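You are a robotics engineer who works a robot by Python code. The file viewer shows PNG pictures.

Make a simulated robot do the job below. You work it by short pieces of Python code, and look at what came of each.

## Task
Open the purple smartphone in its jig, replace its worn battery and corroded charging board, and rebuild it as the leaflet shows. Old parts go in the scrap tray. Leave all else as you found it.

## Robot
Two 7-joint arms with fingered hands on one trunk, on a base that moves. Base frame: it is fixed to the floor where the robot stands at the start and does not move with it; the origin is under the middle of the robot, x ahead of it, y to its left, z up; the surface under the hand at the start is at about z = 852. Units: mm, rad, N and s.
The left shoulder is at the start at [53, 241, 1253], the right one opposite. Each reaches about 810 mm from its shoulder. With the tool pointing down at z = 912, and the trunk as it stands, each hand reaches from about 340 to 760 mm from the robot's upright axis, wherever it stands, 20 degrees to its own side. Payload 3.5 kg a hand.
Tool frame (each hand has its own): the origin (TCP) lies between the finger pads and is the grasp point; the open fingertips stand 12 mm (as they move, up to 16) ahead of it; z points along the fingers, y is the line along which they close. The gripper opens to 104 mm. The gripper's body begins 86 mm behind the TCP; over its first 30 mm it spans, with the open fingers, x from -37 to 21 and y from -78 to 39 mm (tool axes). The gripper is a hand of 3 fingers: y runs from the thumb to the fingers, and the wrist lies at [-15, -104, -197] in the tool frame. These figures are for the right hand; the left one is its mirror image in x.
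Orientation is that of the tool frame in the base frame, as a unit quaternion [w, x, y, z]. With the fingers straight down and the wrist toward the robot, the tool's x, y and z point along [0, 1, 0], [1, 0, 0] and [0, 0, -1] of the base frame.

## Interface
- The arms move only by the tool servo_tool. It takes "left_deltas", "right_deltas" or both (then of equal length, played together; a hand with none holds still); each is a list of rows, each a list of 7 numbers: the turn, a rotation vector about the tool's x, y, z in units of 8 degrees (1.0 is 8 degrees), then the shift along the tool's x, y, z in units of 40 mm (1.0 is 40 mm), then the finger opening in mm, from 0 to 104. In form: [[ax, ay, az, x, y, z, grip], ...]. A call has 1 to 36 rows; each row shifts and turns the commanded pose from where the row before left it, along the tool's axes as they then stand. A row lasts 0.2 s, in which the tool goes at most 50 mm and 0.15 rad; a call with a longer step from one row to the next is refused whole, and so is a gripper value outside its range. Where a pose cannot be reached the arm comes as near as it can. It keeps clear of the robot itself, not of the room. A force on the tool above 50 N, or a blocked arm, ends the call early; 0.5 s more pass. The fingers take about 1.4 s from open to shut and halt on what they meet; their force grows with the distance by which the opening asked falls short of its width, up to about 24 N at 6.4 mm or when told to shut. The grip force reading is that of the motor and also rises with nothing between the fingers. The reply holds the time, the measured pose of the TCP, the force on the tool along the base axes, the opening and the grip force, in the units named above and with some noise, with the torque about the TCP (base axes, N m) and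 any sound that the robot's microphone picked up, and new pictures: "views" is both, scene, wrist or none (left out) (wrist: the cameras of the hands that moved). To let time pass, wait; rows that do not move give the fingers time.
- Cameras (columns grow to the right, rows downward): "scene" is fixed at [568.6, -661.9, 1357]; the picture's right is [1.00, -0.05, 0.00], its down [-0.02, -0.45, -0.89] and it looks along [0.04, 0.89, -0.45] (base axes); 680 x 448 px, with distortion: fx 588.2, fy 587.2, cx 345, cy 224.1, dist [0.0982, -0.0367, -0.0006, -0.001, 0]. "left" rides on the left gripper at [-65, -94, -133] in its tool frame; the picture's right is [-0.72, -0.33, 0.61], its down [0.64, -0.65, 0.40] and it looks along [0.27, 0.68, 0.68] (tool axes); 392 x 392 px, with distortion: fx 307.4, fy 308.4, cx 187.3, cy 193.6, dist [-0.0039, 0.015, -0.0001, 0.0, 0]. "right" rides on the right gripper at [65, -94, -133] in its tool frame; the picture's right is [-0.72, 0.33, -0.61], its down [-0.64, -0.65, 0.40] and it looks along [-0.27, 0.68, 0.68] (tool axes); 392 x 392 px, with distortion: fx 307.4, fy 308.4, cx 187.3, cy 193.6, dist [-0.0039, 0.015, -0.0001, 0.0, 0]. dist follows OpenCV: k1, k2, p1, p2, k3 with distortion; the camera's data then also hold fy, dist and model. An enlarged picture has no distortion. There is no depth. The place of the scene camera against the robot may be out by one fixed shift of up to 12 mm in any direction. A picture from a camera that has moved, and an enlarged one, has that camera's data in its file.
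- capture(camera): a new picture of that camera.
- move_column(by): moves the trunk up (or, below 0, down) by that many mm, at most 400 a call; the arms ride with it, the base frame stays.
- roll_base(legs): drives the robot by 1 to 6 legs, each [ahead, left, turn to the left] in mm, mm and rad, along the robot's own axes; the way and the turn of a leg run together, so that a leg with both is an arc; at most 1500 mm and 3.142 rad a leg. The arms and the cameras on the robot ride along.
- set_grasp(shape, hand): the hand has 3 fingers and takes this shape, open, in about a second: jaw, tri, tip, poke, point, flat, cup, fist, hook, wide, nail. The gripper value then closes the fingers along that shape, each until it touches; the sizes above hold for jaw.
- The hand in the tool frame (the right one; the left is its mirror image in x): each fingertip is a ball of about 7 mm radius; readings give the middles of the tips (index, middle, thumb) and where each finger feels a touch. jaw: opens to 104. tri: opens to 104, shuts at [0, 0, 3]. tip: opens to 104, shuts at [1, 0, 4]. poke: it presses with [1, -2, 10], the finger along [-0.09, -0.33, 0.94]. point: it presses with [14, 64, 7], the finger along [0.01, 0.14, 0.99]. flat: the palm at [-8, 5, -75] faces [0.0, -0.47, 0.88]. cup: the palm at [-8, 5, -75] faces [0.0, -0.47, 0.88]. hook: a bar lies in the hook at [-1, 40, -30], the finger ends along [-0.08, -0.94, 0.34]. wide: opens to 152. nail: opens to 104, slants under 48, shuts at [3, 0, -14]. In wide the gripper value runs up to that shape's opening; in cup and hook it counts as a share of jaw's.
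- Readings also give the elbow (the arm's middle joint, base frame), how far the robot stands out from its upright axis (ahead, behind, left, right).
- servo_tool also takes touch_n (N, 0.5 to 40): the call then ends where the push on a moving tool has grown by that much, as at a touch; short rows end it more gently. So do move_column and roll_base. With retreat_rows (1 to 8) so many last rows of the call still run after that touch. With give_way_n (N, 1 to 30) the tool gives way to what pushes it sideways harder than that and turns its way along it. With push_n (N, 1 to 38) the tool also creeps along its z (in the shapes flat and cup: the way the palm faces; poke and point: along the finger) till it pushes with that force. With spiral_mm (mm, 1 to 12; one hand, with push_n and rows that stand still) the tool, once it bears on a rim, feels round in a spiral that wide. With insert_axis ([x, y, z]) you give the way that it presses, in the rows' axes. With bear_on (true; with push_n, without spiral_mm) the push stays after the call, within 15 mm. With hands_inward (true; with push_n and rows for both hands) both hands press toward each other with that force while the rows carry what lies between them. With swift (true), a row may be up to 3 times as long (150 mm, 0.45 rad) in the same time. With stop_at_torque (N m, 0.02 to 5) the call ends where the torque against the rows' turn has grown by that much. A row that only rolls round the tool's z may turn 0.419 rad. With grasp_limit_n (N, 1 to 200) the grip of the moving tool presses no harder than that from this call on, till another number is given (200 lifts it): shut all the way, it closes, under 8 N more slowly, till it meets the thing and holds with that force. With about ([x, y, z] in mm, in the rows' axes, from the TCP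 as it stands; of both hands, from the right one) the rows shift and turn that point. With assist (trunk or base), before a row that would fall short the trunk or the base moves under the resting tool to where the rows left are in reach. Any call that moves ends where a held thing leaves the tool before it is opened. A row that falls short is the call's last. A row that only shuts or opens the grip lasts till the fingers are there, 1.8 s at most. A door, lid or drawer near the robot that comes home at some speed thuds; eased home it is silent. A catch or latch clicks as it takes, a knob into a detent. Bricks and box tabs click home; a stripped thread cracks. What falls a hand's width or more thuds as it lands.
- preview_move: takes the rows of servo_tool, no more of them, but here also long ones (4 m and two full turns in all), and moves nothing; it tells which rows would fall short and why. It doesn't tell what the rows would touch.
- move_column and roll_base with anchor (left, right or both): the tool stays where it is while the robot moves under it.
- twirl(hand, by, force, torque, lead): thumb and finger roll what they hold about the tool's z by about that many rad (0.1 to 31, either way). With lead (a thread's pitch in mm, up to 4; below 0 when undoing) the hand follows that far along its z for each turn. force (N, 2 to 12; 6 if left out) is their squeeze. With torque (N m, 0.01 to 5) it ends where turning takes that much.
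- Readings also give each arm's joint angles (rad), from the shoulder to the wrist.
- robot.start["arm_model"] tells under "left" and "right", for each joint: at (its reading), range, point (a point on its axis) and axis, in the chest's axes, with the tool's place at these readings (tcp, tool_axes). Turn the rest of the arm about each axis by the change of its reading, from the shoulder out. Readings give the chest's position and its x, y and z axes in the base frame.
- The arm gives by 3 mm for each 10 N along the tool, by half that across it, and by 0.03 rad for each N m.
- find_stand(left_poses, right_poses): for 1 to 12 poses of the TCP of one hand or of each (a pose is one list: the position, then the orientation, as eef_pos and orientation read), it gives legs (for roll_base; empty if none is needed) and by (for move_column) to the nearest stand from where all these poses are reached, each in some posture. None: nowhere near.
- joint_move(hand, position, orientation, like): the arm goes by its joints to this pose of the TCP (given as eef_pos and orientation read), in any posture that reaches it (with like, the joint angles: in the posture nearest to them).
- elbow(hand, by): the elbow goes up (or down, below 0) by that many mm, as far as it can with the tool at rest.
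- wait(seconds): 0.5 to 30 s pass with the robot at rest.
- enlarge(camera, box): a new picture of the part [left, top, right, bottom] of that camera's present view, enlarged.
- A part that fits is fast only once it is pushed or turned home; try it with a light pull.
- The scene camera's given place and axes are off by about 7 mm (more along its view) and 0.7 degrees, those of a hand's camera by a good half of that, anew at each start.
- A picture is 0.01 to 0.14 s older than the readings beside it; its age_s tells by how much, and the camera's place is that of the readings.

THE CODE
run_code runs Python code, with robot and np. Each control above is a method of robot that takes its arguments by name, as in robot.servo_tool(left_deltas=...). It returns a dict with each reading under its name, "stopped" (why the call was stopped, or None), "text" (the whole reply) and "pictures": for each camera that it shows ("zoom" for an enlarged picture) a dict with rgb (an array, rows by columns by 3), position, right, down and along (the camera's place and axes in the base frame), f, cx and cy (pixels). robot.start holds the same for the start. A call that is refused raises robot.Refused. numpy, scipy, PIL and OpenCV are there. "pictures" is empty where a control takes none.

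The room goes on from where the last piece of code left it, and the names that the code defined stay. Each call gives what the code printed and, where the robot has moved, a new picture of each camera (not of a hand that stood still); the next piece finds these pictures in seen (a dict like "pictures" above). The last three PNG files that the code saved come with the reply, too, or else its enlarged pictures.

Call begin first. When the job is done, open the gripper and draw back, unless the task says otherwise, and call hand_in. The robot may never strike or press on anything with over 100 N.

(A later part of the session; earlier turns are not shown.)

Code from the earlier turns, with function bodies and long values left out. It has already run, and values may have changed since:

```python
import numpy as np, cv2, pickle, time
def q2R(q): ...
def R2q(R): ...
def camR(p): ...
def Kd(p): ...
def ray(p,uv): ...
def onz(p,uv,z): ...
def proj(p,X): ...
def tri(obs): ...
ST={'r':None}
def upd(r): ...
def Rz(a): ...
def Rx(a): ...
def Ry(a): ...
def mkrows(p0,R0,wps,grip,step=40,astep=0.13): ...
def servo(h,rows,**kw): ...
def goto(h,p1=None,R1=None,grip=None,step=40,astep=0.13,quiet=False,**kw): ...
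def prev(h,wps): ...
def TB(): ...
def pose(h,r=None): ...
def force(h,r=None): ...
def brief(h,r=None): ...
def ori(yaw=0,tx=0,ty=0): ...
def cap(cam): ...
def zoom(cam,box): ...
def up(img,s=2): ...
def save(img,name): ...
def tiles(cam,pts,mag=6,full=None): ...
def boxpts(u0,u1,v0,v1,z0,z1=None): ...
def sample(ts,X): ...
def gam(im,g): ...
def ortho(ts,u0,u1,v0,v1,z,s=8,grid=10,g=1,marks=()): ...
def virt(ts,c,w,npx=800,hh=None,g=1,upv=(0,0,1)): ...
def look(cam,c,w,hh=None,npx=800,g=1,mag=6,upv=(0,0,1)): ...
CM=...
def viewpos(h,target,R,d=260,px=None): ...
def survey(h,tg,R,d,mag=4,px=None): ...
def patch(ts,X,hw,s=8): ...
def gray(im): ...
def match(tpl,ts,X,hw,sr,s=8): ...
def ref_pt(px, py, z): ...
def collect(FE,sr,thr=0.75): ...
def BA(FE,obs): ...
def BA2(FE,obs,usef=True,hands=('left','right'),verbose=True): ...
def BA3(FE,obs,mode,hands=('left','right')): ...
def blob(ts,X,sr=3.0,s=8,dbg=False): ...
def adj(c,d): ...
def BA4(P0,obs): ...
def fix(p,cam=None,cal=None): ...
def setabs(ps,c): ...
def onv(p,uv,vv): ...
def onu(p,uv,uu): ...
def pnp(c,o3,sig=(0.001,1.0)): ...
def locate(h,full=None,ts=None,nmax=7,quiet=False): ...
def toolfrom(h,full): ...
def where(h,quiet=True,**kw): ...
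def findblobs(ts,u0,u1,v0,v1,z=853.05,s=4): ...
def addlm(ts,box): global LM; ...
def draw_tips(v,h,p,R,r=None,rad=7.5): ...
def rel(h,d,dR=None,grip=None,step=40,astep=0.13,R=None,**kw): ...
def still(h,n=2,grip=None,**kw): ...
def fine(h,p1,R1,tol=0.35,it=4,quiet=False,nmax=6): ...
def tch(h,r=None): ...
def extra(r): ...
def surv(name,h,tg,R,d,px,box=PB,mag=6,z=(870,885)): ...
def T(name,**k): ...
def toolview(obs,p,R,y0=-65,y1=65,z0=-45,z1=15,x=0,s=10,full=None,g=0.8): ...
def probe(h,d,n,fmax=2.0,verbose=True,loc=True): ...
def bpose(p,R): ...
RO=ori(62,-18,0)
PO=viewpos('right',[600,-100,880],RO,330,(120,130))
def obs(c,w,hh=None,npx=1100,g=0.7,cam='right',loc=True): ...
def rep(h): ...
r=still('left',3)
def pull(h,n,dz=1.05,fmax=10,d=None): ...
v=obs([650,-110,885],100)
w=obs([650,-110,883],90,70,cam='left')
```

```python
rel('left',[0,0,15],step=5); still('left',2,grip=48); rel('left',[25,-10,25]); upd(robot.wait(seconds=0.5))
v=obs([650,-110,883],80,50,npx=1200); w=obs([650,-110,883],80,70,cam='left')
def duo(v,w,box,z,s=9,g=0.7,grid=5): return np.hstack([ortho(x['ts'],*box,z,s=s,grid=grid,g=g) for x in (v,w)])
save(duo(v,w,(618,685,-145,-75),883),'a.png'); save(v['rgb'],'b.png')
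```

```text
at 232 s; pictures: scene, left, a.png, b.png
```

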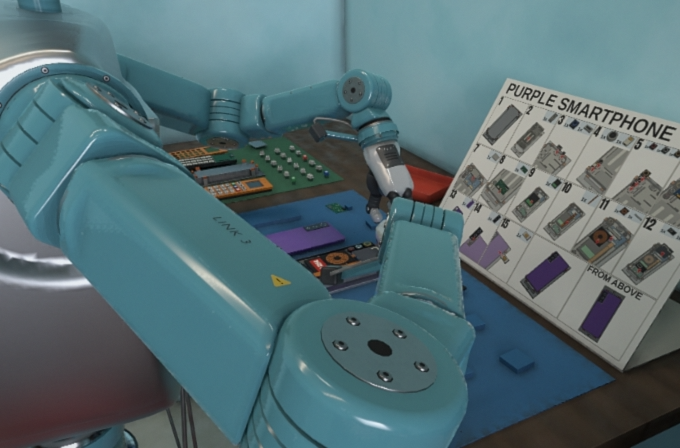

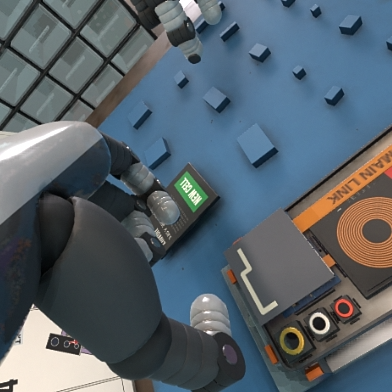

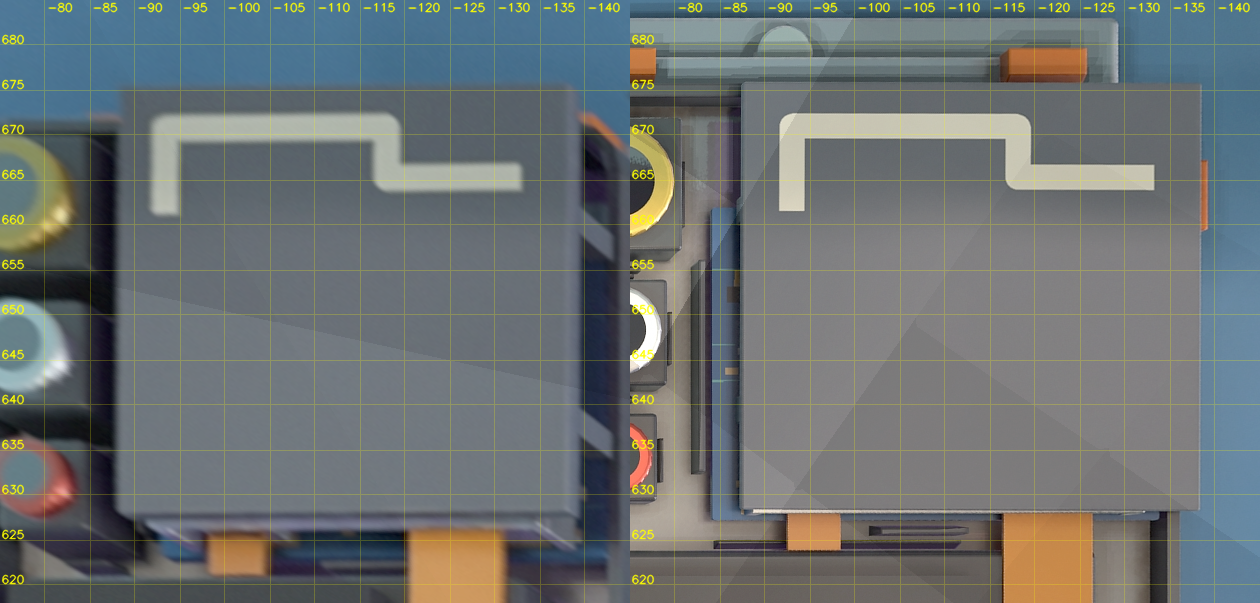

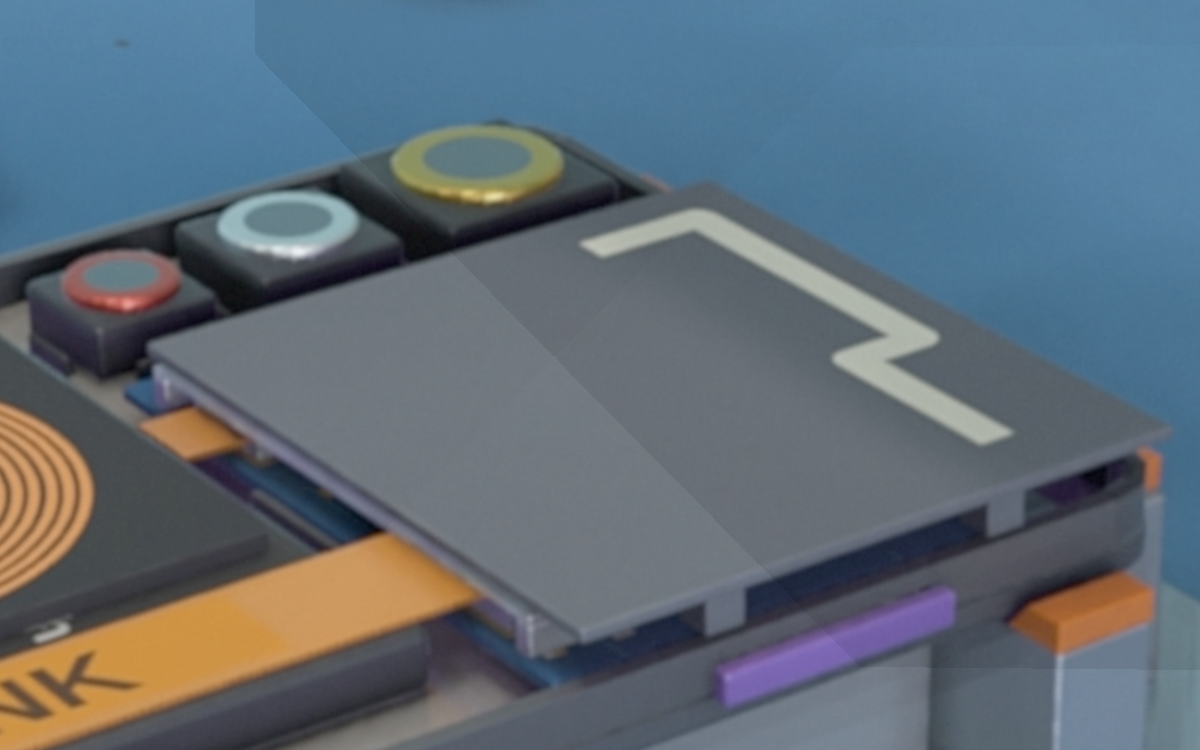

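```python
goto('left',[652.5,-113.8,895],ori(-90,0.3,0),quiet=True); fine('left',[652.5,-113.8,881],ori(-90,0.3,0),tol=0.5)
rel('left',[0,0,-4],step=2)
probe('left',[0,0,-1.05],6,0.7)
r=still('left',1,grip=36,grasp_limit_n=7); extra(r); r=still('left',3); rep('left')
pull('left',5,fmax=6)
v=obs([650,-110,885],100); w=obs([650,-110,885],90,70,cam='left'); save(np.vstack([v['rgb'],w['rgb']]),'a.png')
```

```text
fine left n 6 e [  1.17  -0.29 -15.74] er [-0.03  0.15 -0.2 ]
 fine left n 6 e [0.18 0.24 0.83] er [-0.08  0.03  0.34]
 fine left n 6 e [0.25 0.62 0.94] er [ 0.34 -0.14 -0.16]
 fine left n 6 e [-0.17 -0.23 -0.4 ] er [-0.07  0.05 -0.13]
   0 [ 653.57 -113.66  876.03] F [-0.34  0.05  0.12] gap 48.0 None
   1 [ 653.58 -113.6   875.12] F [-0.12 -0.1   0.26] gap 48.0 None
   2 [ 653.55 -113.68  874.04] F [-0.02  0.17  0.58] gap 48.0 None
   3 [ 653.61 -113.66  873.18] F [ 0.35 -0.08  1.24] gap 47.3 None
   left p [ 655.05 -112.82  873.2 ] F [0.37 0.56 1.8 ] gap 43.4 gf 5.3 [[0.6, 26.5, -8.9], None, [-2.5, -25.1, -7.1]]
   left p [ 655.   -112.69  873.4 ] F [0.43 0.15 0.75] gap 43.4 gf 5.0 [[-0.9, 26.2, -7.5], None, [-2.1, -24.8, -7.4]]
   left p [ 655.24 -113.13  876.  ] F [0.1  0.02 0.54] gap 42.5 gf 7.0 [[1.2, 25.8, -7.8], None, [-1.7, -25.0, -7.0]]
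   left p [ 655.11 -113.18  876.2 ] F [-0.19 -0.06  0.76] gap 42.5 gf 6.8 [[1.5, 26.1, -7.7], None, [-2.6, -24.7, -7.5]]
   left p [ 654.17 -113.08  877.5 ] F [-0.52  0.02 -0.04] gap 42.2 gf 6.8 [[0.3, 26.4, -8.3], None, [-2.3, -24.1, -7.6]]
STOPPED: stopped in row 1 (left hand): the held thing left the tool; the commanded pose is now the measured one
  >> stopped in row 1 (left hand): the held thing left the tool; the commanded pose is now the measured one
   left p [ 655.36 -112.63  878.2 ] F [-0.07  0.11 -0.07] gap 34.8 gf 0.1 None
at 249 s; pictures: scene, left, a.png
```

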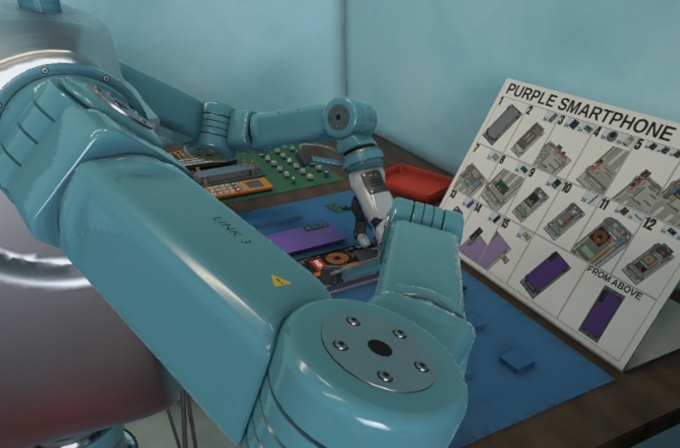

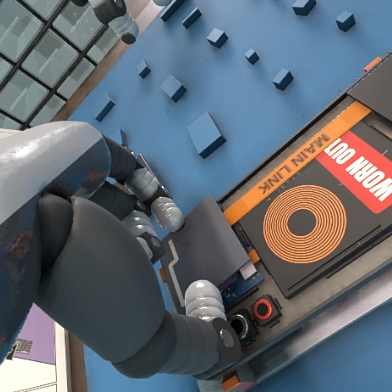

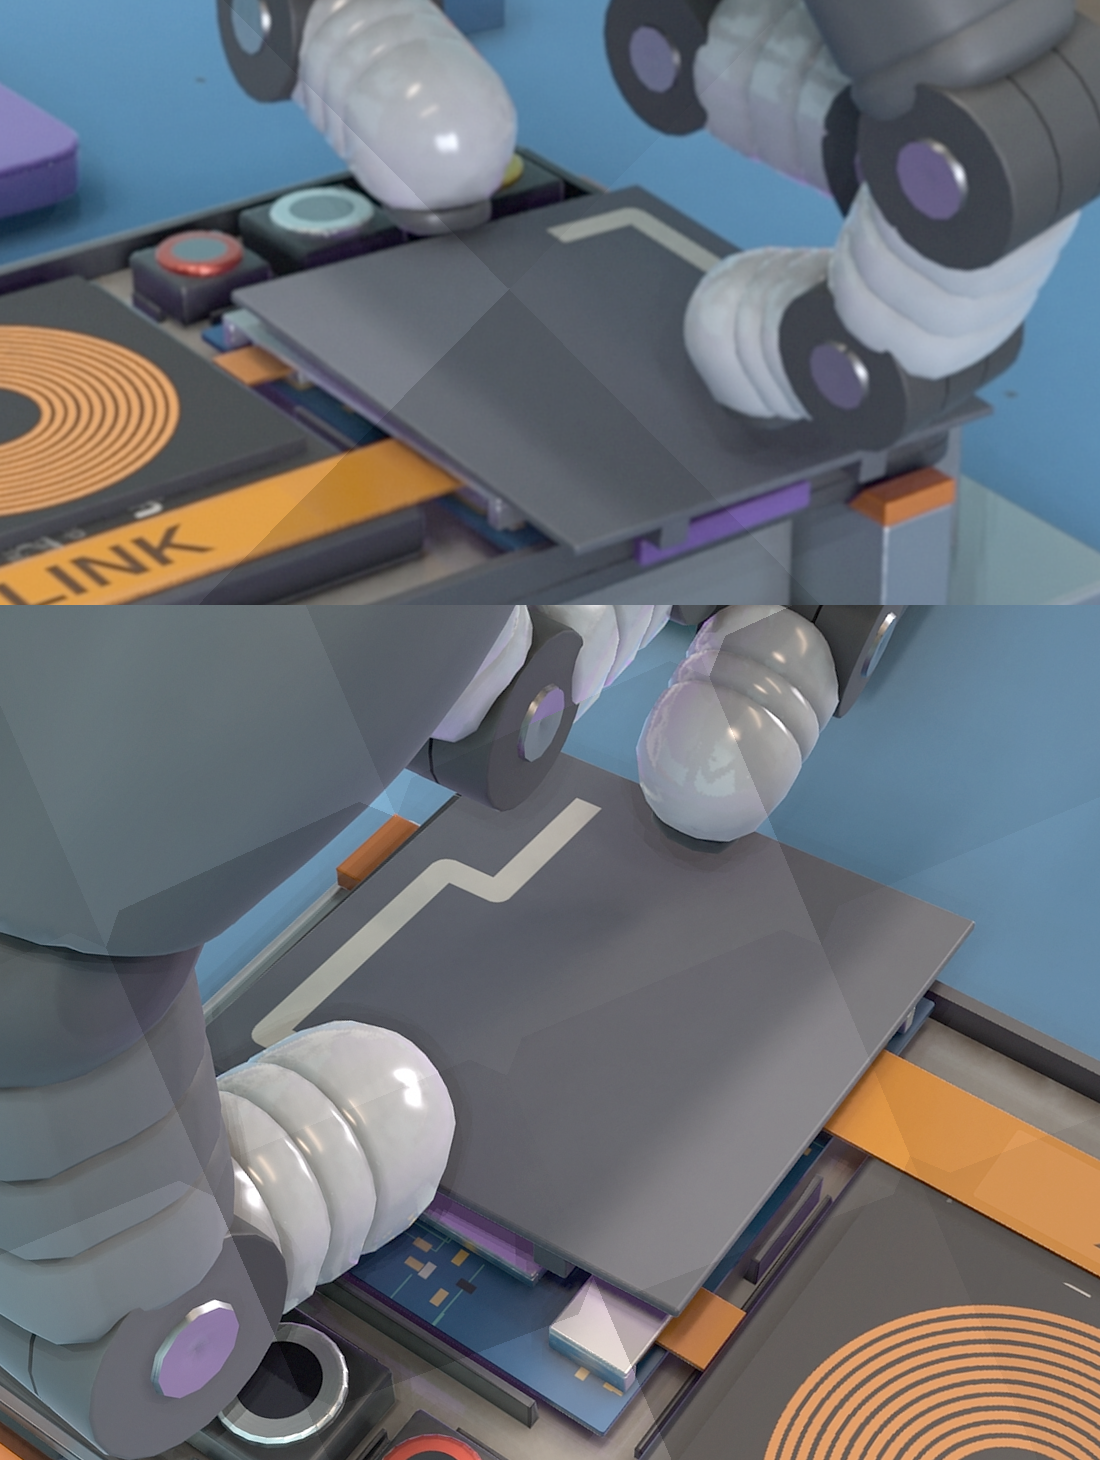

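```python
rel('left',[0,0,30],step=8); goto('left',[655,-90,935],ori(0),grip=47,quiet=True); extra(ST['r'])
RO2=ori(80,-22,0); PO2=viewpos('right',[650,-115,883],RO2,300,(125,130)); print(PO2,PO2+RO2@CM['right'][0])
goto('right',PO2,RO2); upd(robot.wait(seconds=0.5))
v=obs([652,-118,883],80,50,npx=1200); w=obs([652,-118,883],80,70,cam='left')
save(duo(v,w,(618,685,-150,-80),883),'a.png'); save(v['rgb'],'b.png')
```

```text
[ 691.74 -265.74  907.2 ] [ 603.94 -389.35  995.3 ]
right err [ 0.11  2.13 -0.2 ] rot [0.2  0.4  0.24]
at 254 s; pictures: scene, right, left, a.png, b.png
```

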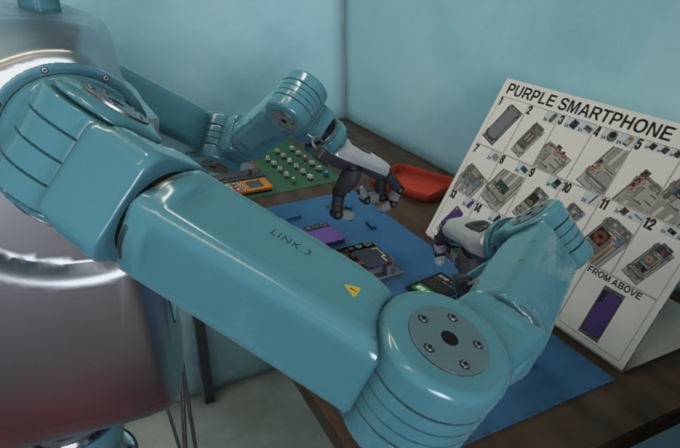

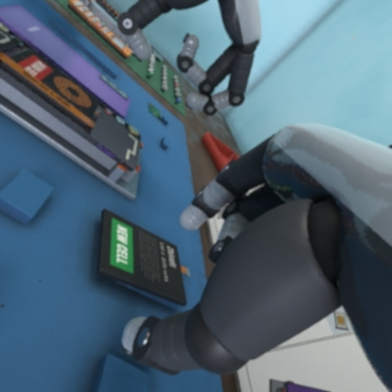

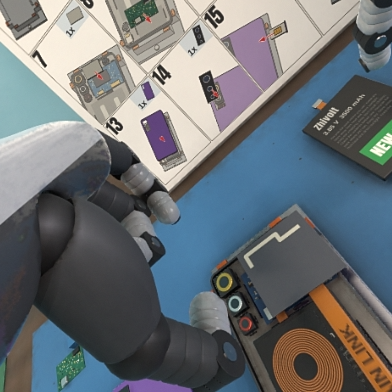

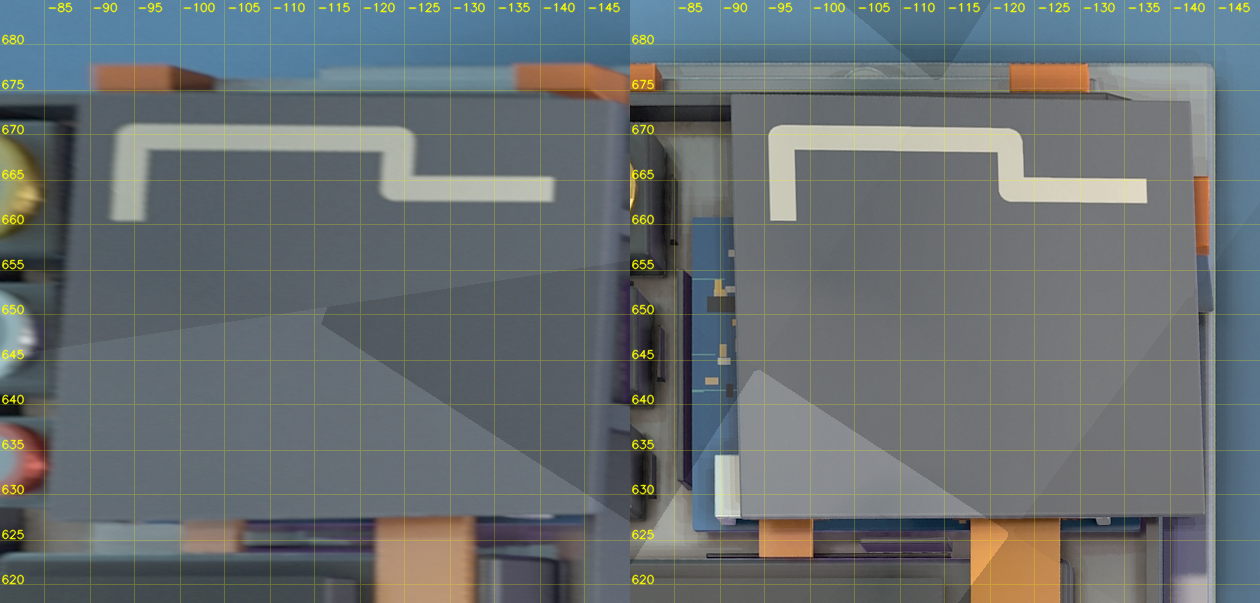

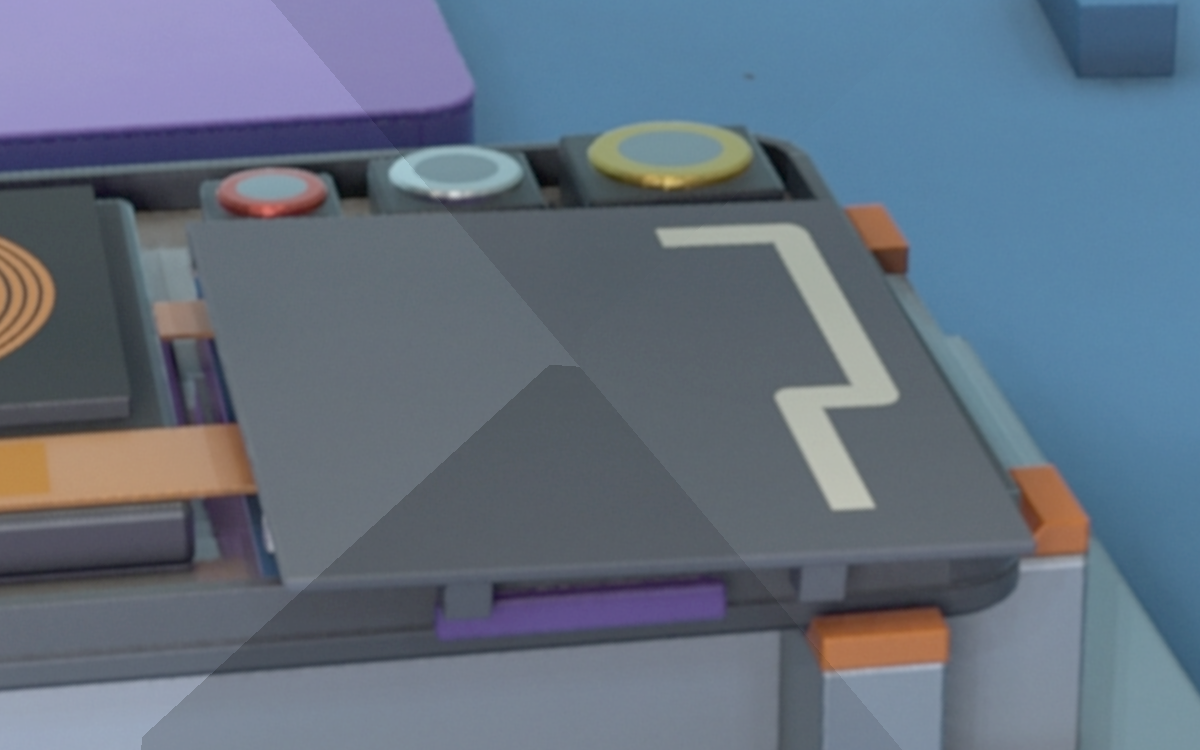

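```python
def tri_o(*items):
    A=np.zeros((3,3));b=np.zeros(3);L=[]
    for view,P in items:
        o=np.array(view['position']); d=np.array(P,float)-o; d/=np.linalg.norm(d); M=np.eye(3)-np.outer(d,d); A+=M;b+=M@o;L.append((o,d))
    X=np.linalg.solve(A,b); return X,np.round([np.linalg.norm(np.cross(X-o,d)) for o,d in L],2)
def opx(box,z,s,x,y): return [box[1]-(y+.5)/s,box[3]-(x+.5)/s,z]
box=(618,685,-150,-80)
for n,pr,pl in [('NL',(188,225),(740,515)),('NR',(283,581),(1205,515)),('FR',(1033,545),(1190,102)),('FL',(838,200),(731,95))]:
    print(n,*tri_o((v,onz(v,pr,883)),(w,opx(box,883,9,pl[0]-630,pl[1]))))
save(np.zeros((4,4,3),np.uint8),'a.png')
```

```text
NL [626.79 -93.2  885.84] [0.01 0.01]
NR [ 628.04 -143.91  882.16] [0.04 0.04]
FR [ 675.43 -142.12  879.86] [0.01 0.01]
FL [674.09 -91.54 883.89] [0.19 0.19]
at 254 s; pictures: none, as the robot has not moved
```

```python
Rg=Rx(4.35)@ori(1.5,2.5,0); C=np.array([651.1,-118.5,882.5])
def tcp_for(C,R,t): return np.array(C,float)-R@np.array(t,float)
pg=tcp_for(C,Rg,[-1,0,-9.0]); print(pg)
goto('left',pg-Rg[:,2]*20,Rg,grip=47,quiet=True); fine('left',pg-Rg[:,2]*7,Rg,tol=0.5)
rel('left',Rg[:,2]*3.5,step=2); p,f=probe('left',Rg[:,2]*1.05,4,0.6); print('plate in tool',Rg.T@(C-p))
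v=obs([651,-118,884],80,30,npx=1400); save(v['rgb'],'a.png')
```

```text
[ 650.68 -116.83  873.61]
 fine left n 6 e [ -1.48   0.97 -13.39] er [ 0.02  0.44 -0.09]
 fine left n 6 e [0.11 0.43 0.44] er [-0.18  0.06 -0.06]
   0 [ 651.02 -117.8   875.41] F [ 0.41 -0.13  0.12] gap 47.1 None
   1 [ 650.14 -117.35  874.33] F [ 0.55 -0.17  0.38] gap 47.1 None
   2 [ 650.2  -117.28  873.57] F [ 0.07 -0.35  0.25] gap 47.1 None
   3 [ 650.17 -117.32  872.55] F [0.49 0.05 0.44] gap 46.9 None
plate in tool [ -0.44   0.48 -10.04]
at 262 s; pictures: scene, left, a.png
```

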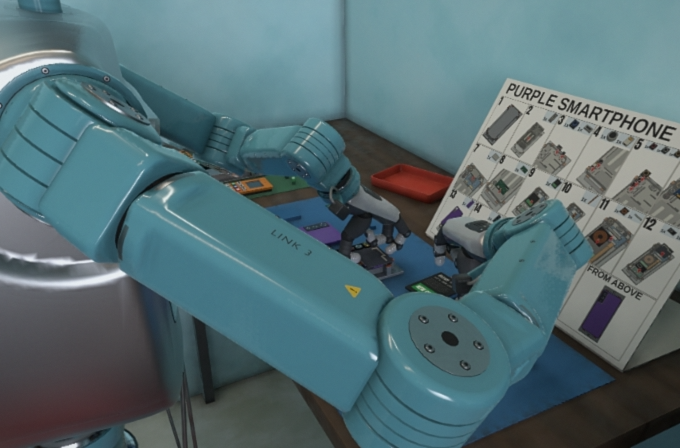

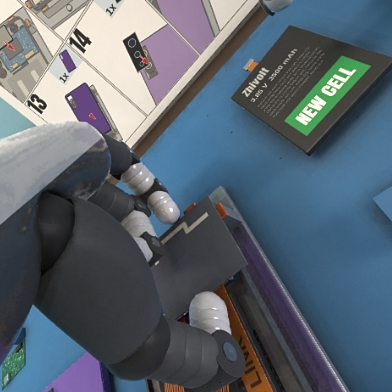

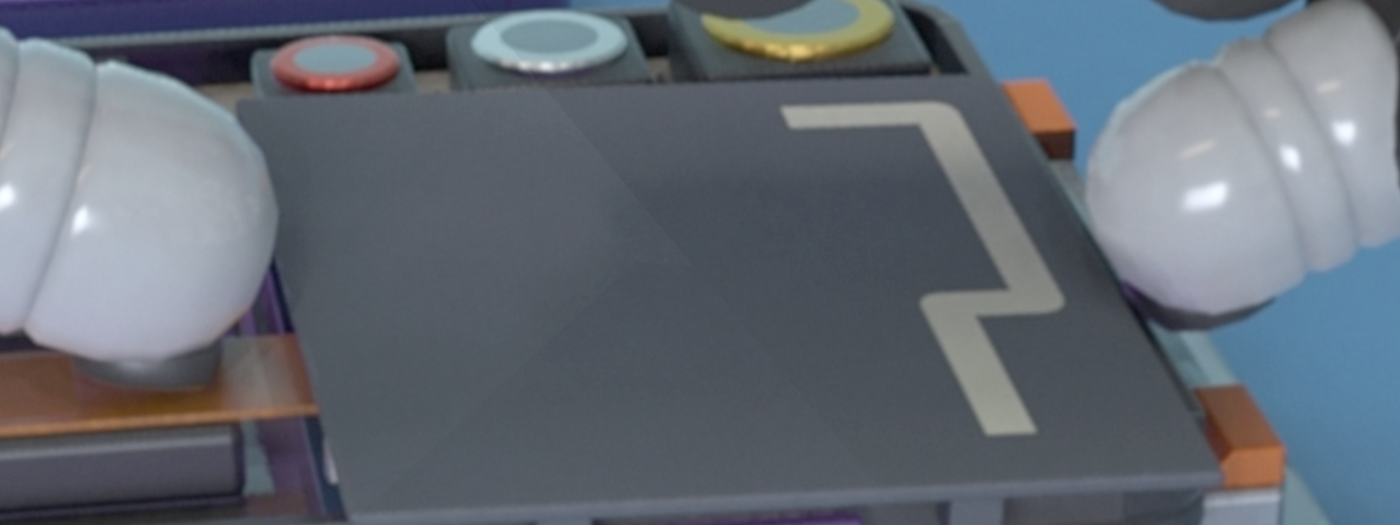

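```python
r=still('left',1,grip=30,grasp_limit_n=3); extra(r); r=still('left',3); rep('left'); print(r['left_fingertips'])
for i in range(3): r=still('left',2); rep('left')
v=obs([651,-118,884],80,30,npx=1400); w=obs([651,-118,884],80,60,npx=1400,cam='left'); save(np.vstack([v['rgb'],w['rgb']]),'a.png')
```

```text
left p [ 650.39 -117.3   873.9 ] F [ 0.35 -0.12  0.84] gap 42.8 gf 3.1 [[1.2, 24.9, -8.5], None, [-2.3, -22.5, -8.3]]
[[-1.4, 29.0, -13.9], [9.0, -3.3, -53.2], [-1.3, -28.2, -15.4]]
   left p [ 650.48 -117.34  873.9 ] F [ 0.06 -0.02  1.33] gap 42.8 gf 3.4 [[0.2, 25.0, -8.1], None, [-2.2, -23.1, -7.8]]
   left p [ 650.48 -117.34  873.9 ] F [-0.03 -0.39  1.06] gap 42.8 gf 3.6 [[1.2, 24.7, -8.1], None, [-1.9, -22.7, -7.8]]
   left p [ 650.48 -117.34  873.9 ] F [-0.31 -0.34  0.92] gap 42.8 gf 3.3 [[1.7, 24.6, -7.9], None, [-1.4, -23.5, -7.8]]
at 266 s; pictures: scene, left, a.png
```

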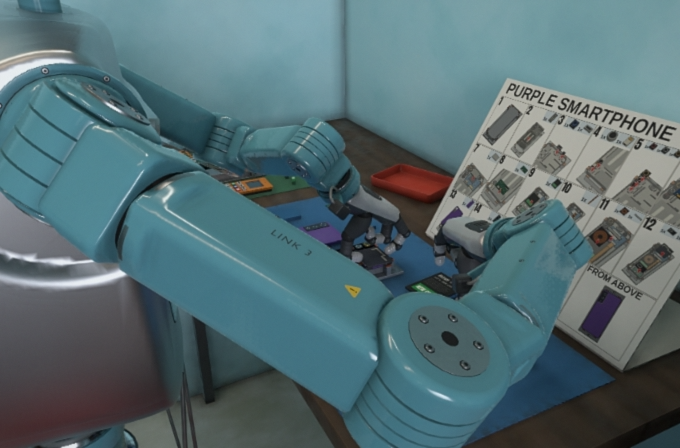

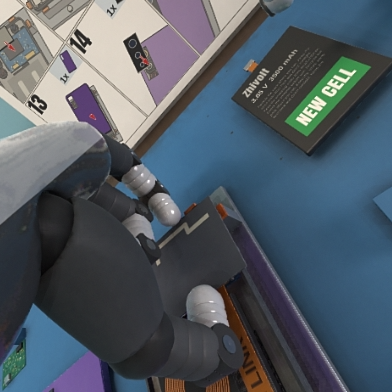

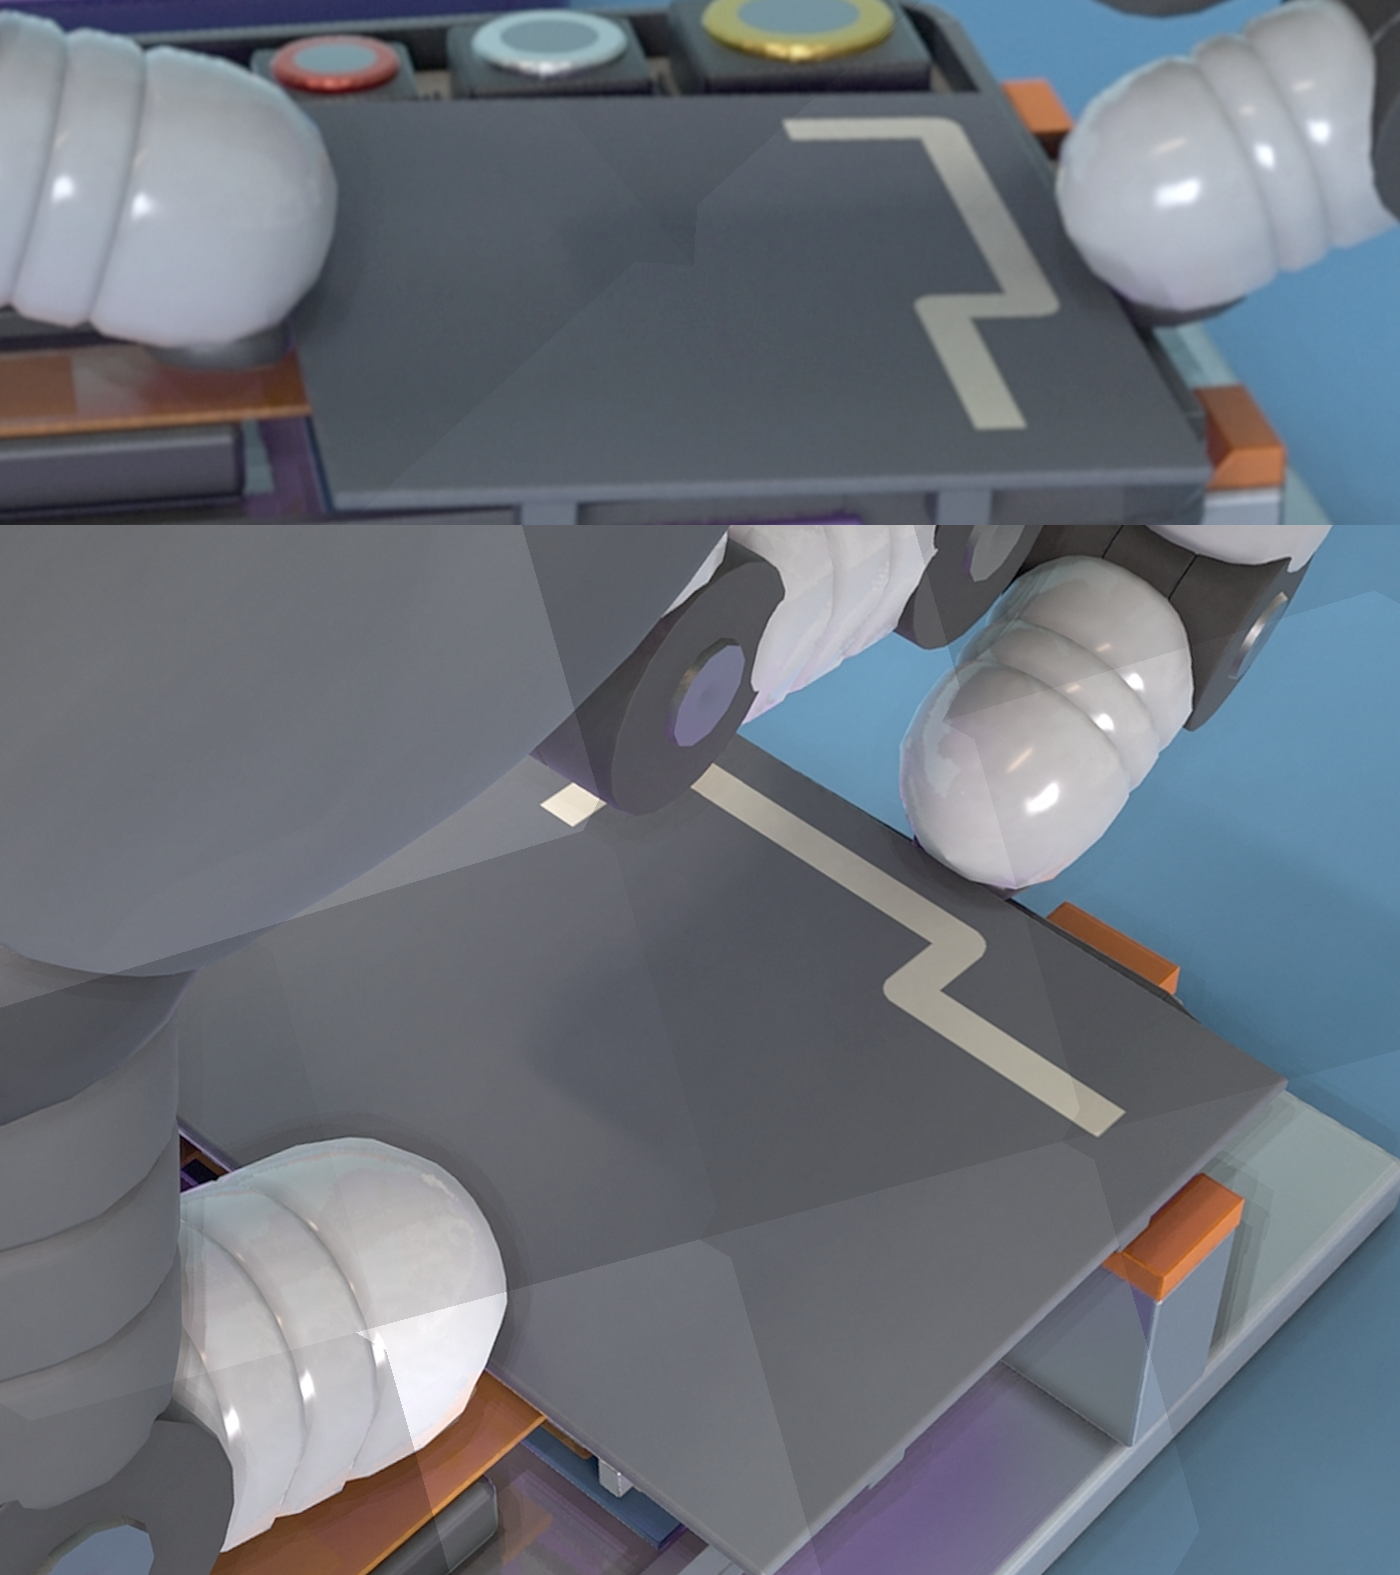

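```python
pull('left',3,dz=2,fmax=3)
if ST['r'].get('left_touch'): 
    rel('left',[0,0,14],step=3); r=still('left',3); rep('left')
p,R,n=where('left'); print(p)
v=obs(p+[0,0,8],80,35,npx=1400); save(v['rgb'],'a.png')
```

```text
left p [ 650.2  -117.98  874.7 ] F [ 0.02 -0.52 -0.17] gap 42.7 gf 3.1 [[4.0, 25.0, -7.6], None, [-2.3, -22.6, -8.2]]
   left p [ 649.61 -116.84  876.9 ] F [ 0.18 -0.79 -0.29] gap 42.5 gf 2.6 [[3.4, 25.2, -8.3], None, [-1.0, -23.1, -8.0]]
   left p [ 650.97 -117.23  877.9 ] F [-0.11 -1.32 -0.81] gap 42.5 gf 2.9 [[4.5, 25.4, -6.7], None, [-2.1, -23.1, -7.8]]
STOPPED: stopped in row 3 (left hand): the held thing left the tool; the commanded pose is now the measured one
   left p [ 650.95 -116.56  881.  ] F [-0.24  0.37  0.08] gap 30.8 gf 0.0 None
[ 650.78 -116.94  881.13]
at 271 s; pictures: scene, left, a.png
```

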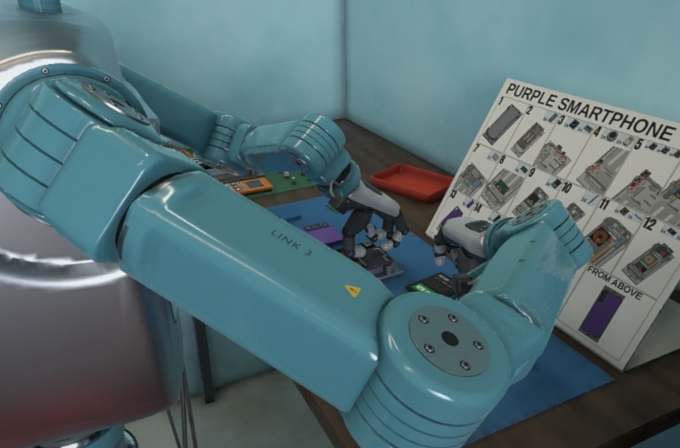

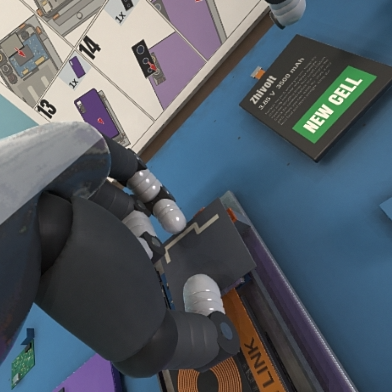

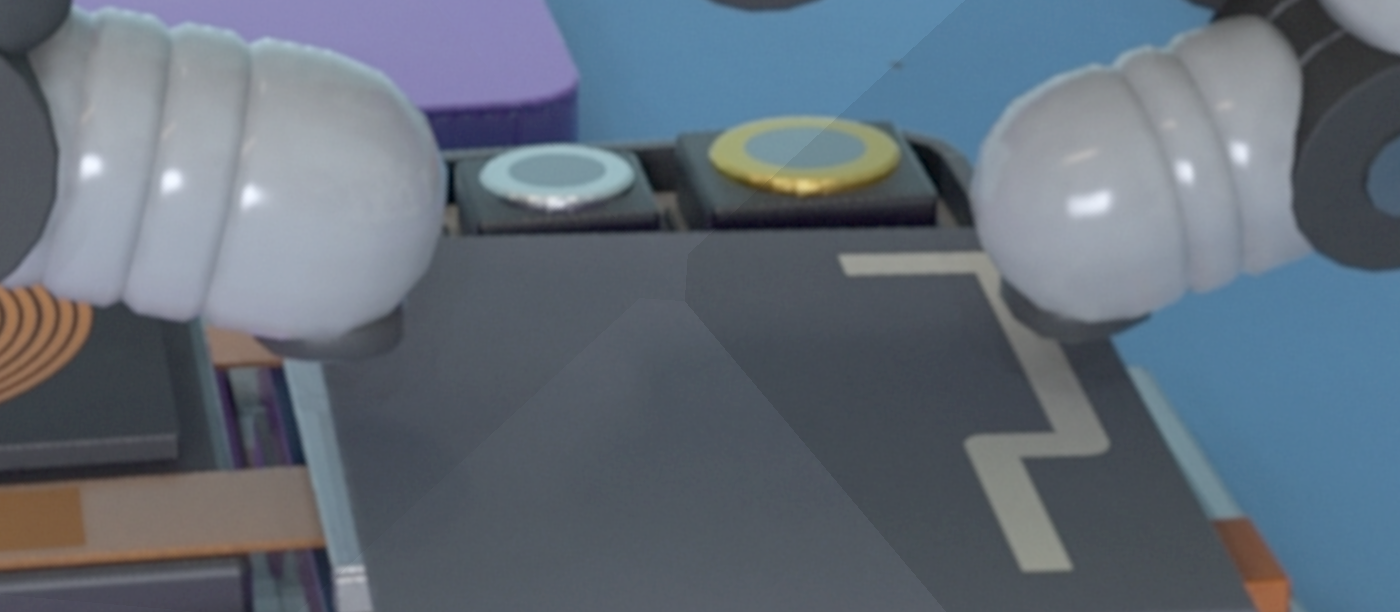

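```python
rel('left',[0,0,30],step=8); still('left',2,grip=44); upd(robot.wait(seconds=0.5))
v=obs([652,-118,883],80,50,npx=1200); w=obs([652,-118,883],80,70,cam='left')
save(duo(v,w,(618,685,-150,-80),883),'a.png'); save(v['rgb'],'b.png'); pv,pw=v,w
goto('left',[600,-60,1020],ori(0),quiet=True)
Rb=Rx(-75)@ori(0); prev('left',[([600,-130,1030],Rb)])
```

```text
every row is in reach
left fingertips at the last pose, as now bent (base frame): [[620.0, 154.0, 1035.0], [577.0, 172.0, 1034.0], [567.0, 131.0, 1035.0]]
at 275 s; pictures: scene, left, a.png, b.png
```

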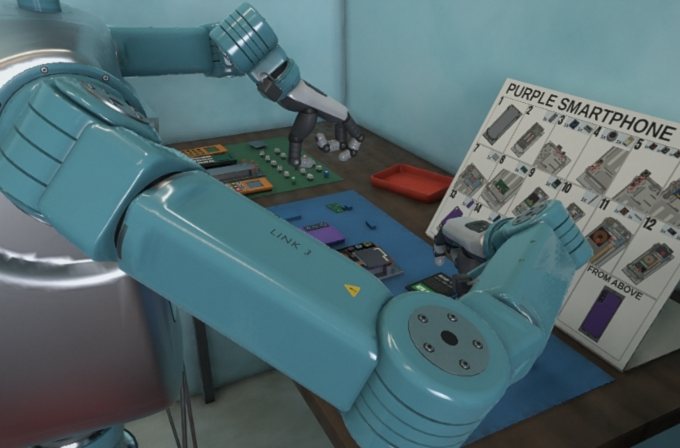

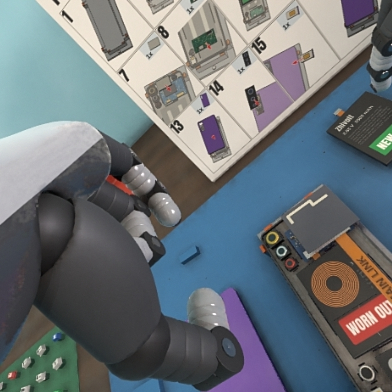

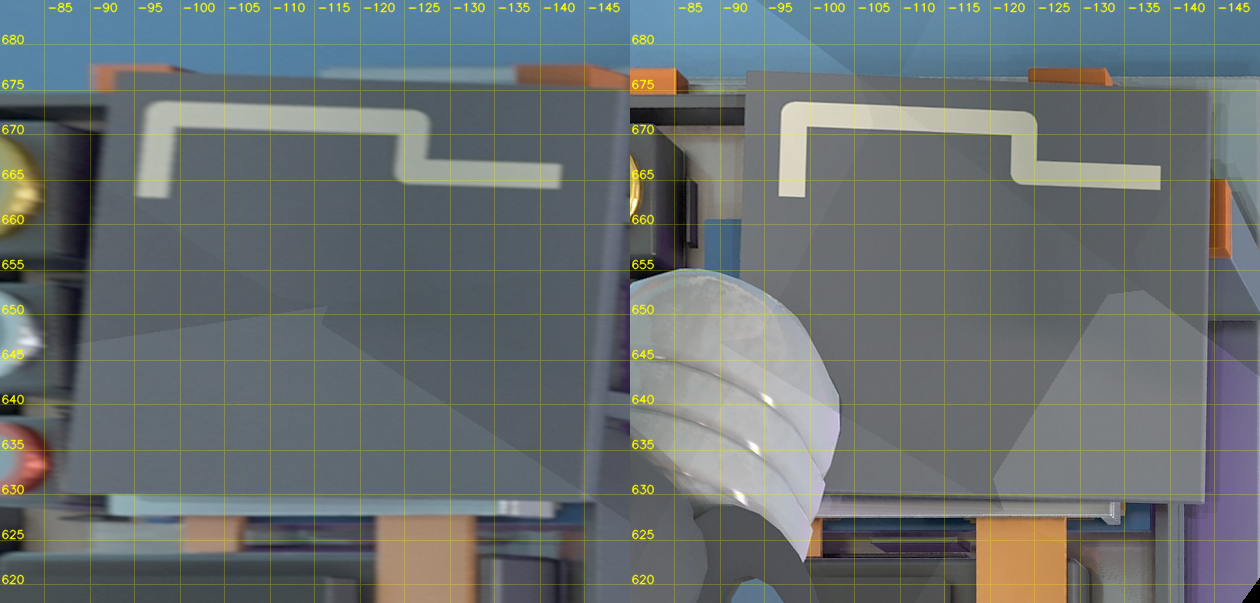

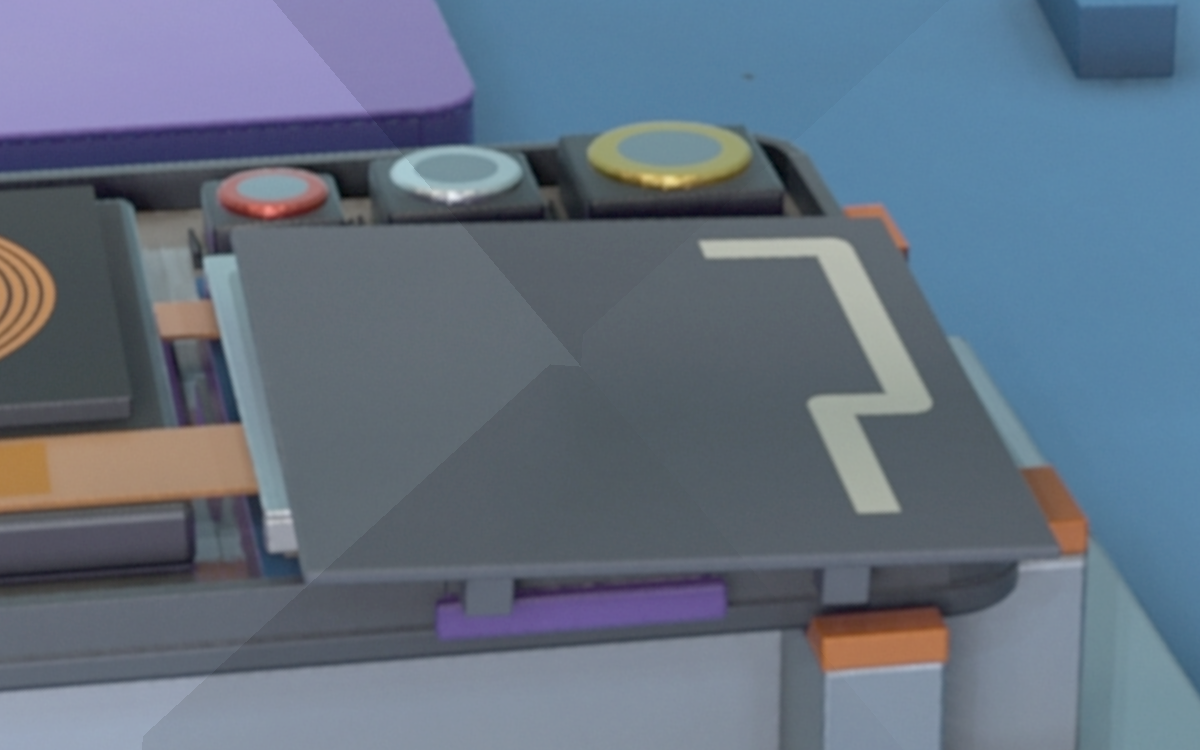

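```python
fr,n=locate('right')
ims=[]; NV_=[]
for Rb,pp in [(Rx(-90)@ori(0),[610,-170,990]),(Rz(35)@Rx(-90)@ori(0),[620,-170,990])]:
    goto('left',[600,-100,1020],Rb,quiet=True); goto('left',pp,Rb,quiet=True); extra(ST['r']); upd(robot.wait(seconds=0.5))
    pl,Rl=toolfrom('left',cap('left')); print(pl,Rl.T@(fr['position']-pl),ST['r']['left_fingertips'])
    c=pl+Rl@np.array([0,0,-10]); v=look('right',c,90,36,1400,g=0.7); setabs(v['ts'],fr); ts=v['ts']; v=virt(ts,c,90,1400,36,0.7); v['ts']=ts; NV_.append((v,pl,Rl)); ims.append(v['rgb'])
save(np.vstack(ims),'a.png')
```

```text
locate right n 3 d [0.38 1.17 1.4 ] rot [ 0.02  0.01 -0.  ] res 0.05
[ 611.67 -171.33  991.99] [ -4.98  -5.49 207.42] [[-0.5, 28.5, -14.1], [9.0, -2.3, -46.4], [-0.4, -29.2, -15.6]]
[ 620.66 -172.43  989.91] [  -5.3  -130.24  160.71] [[-0.5, 28.5, -14.1], [9.0, -2.3, -46.4], [-0.4, -29.2, -15.6]]
at 283 s; pictures: scene, left, a.png
```

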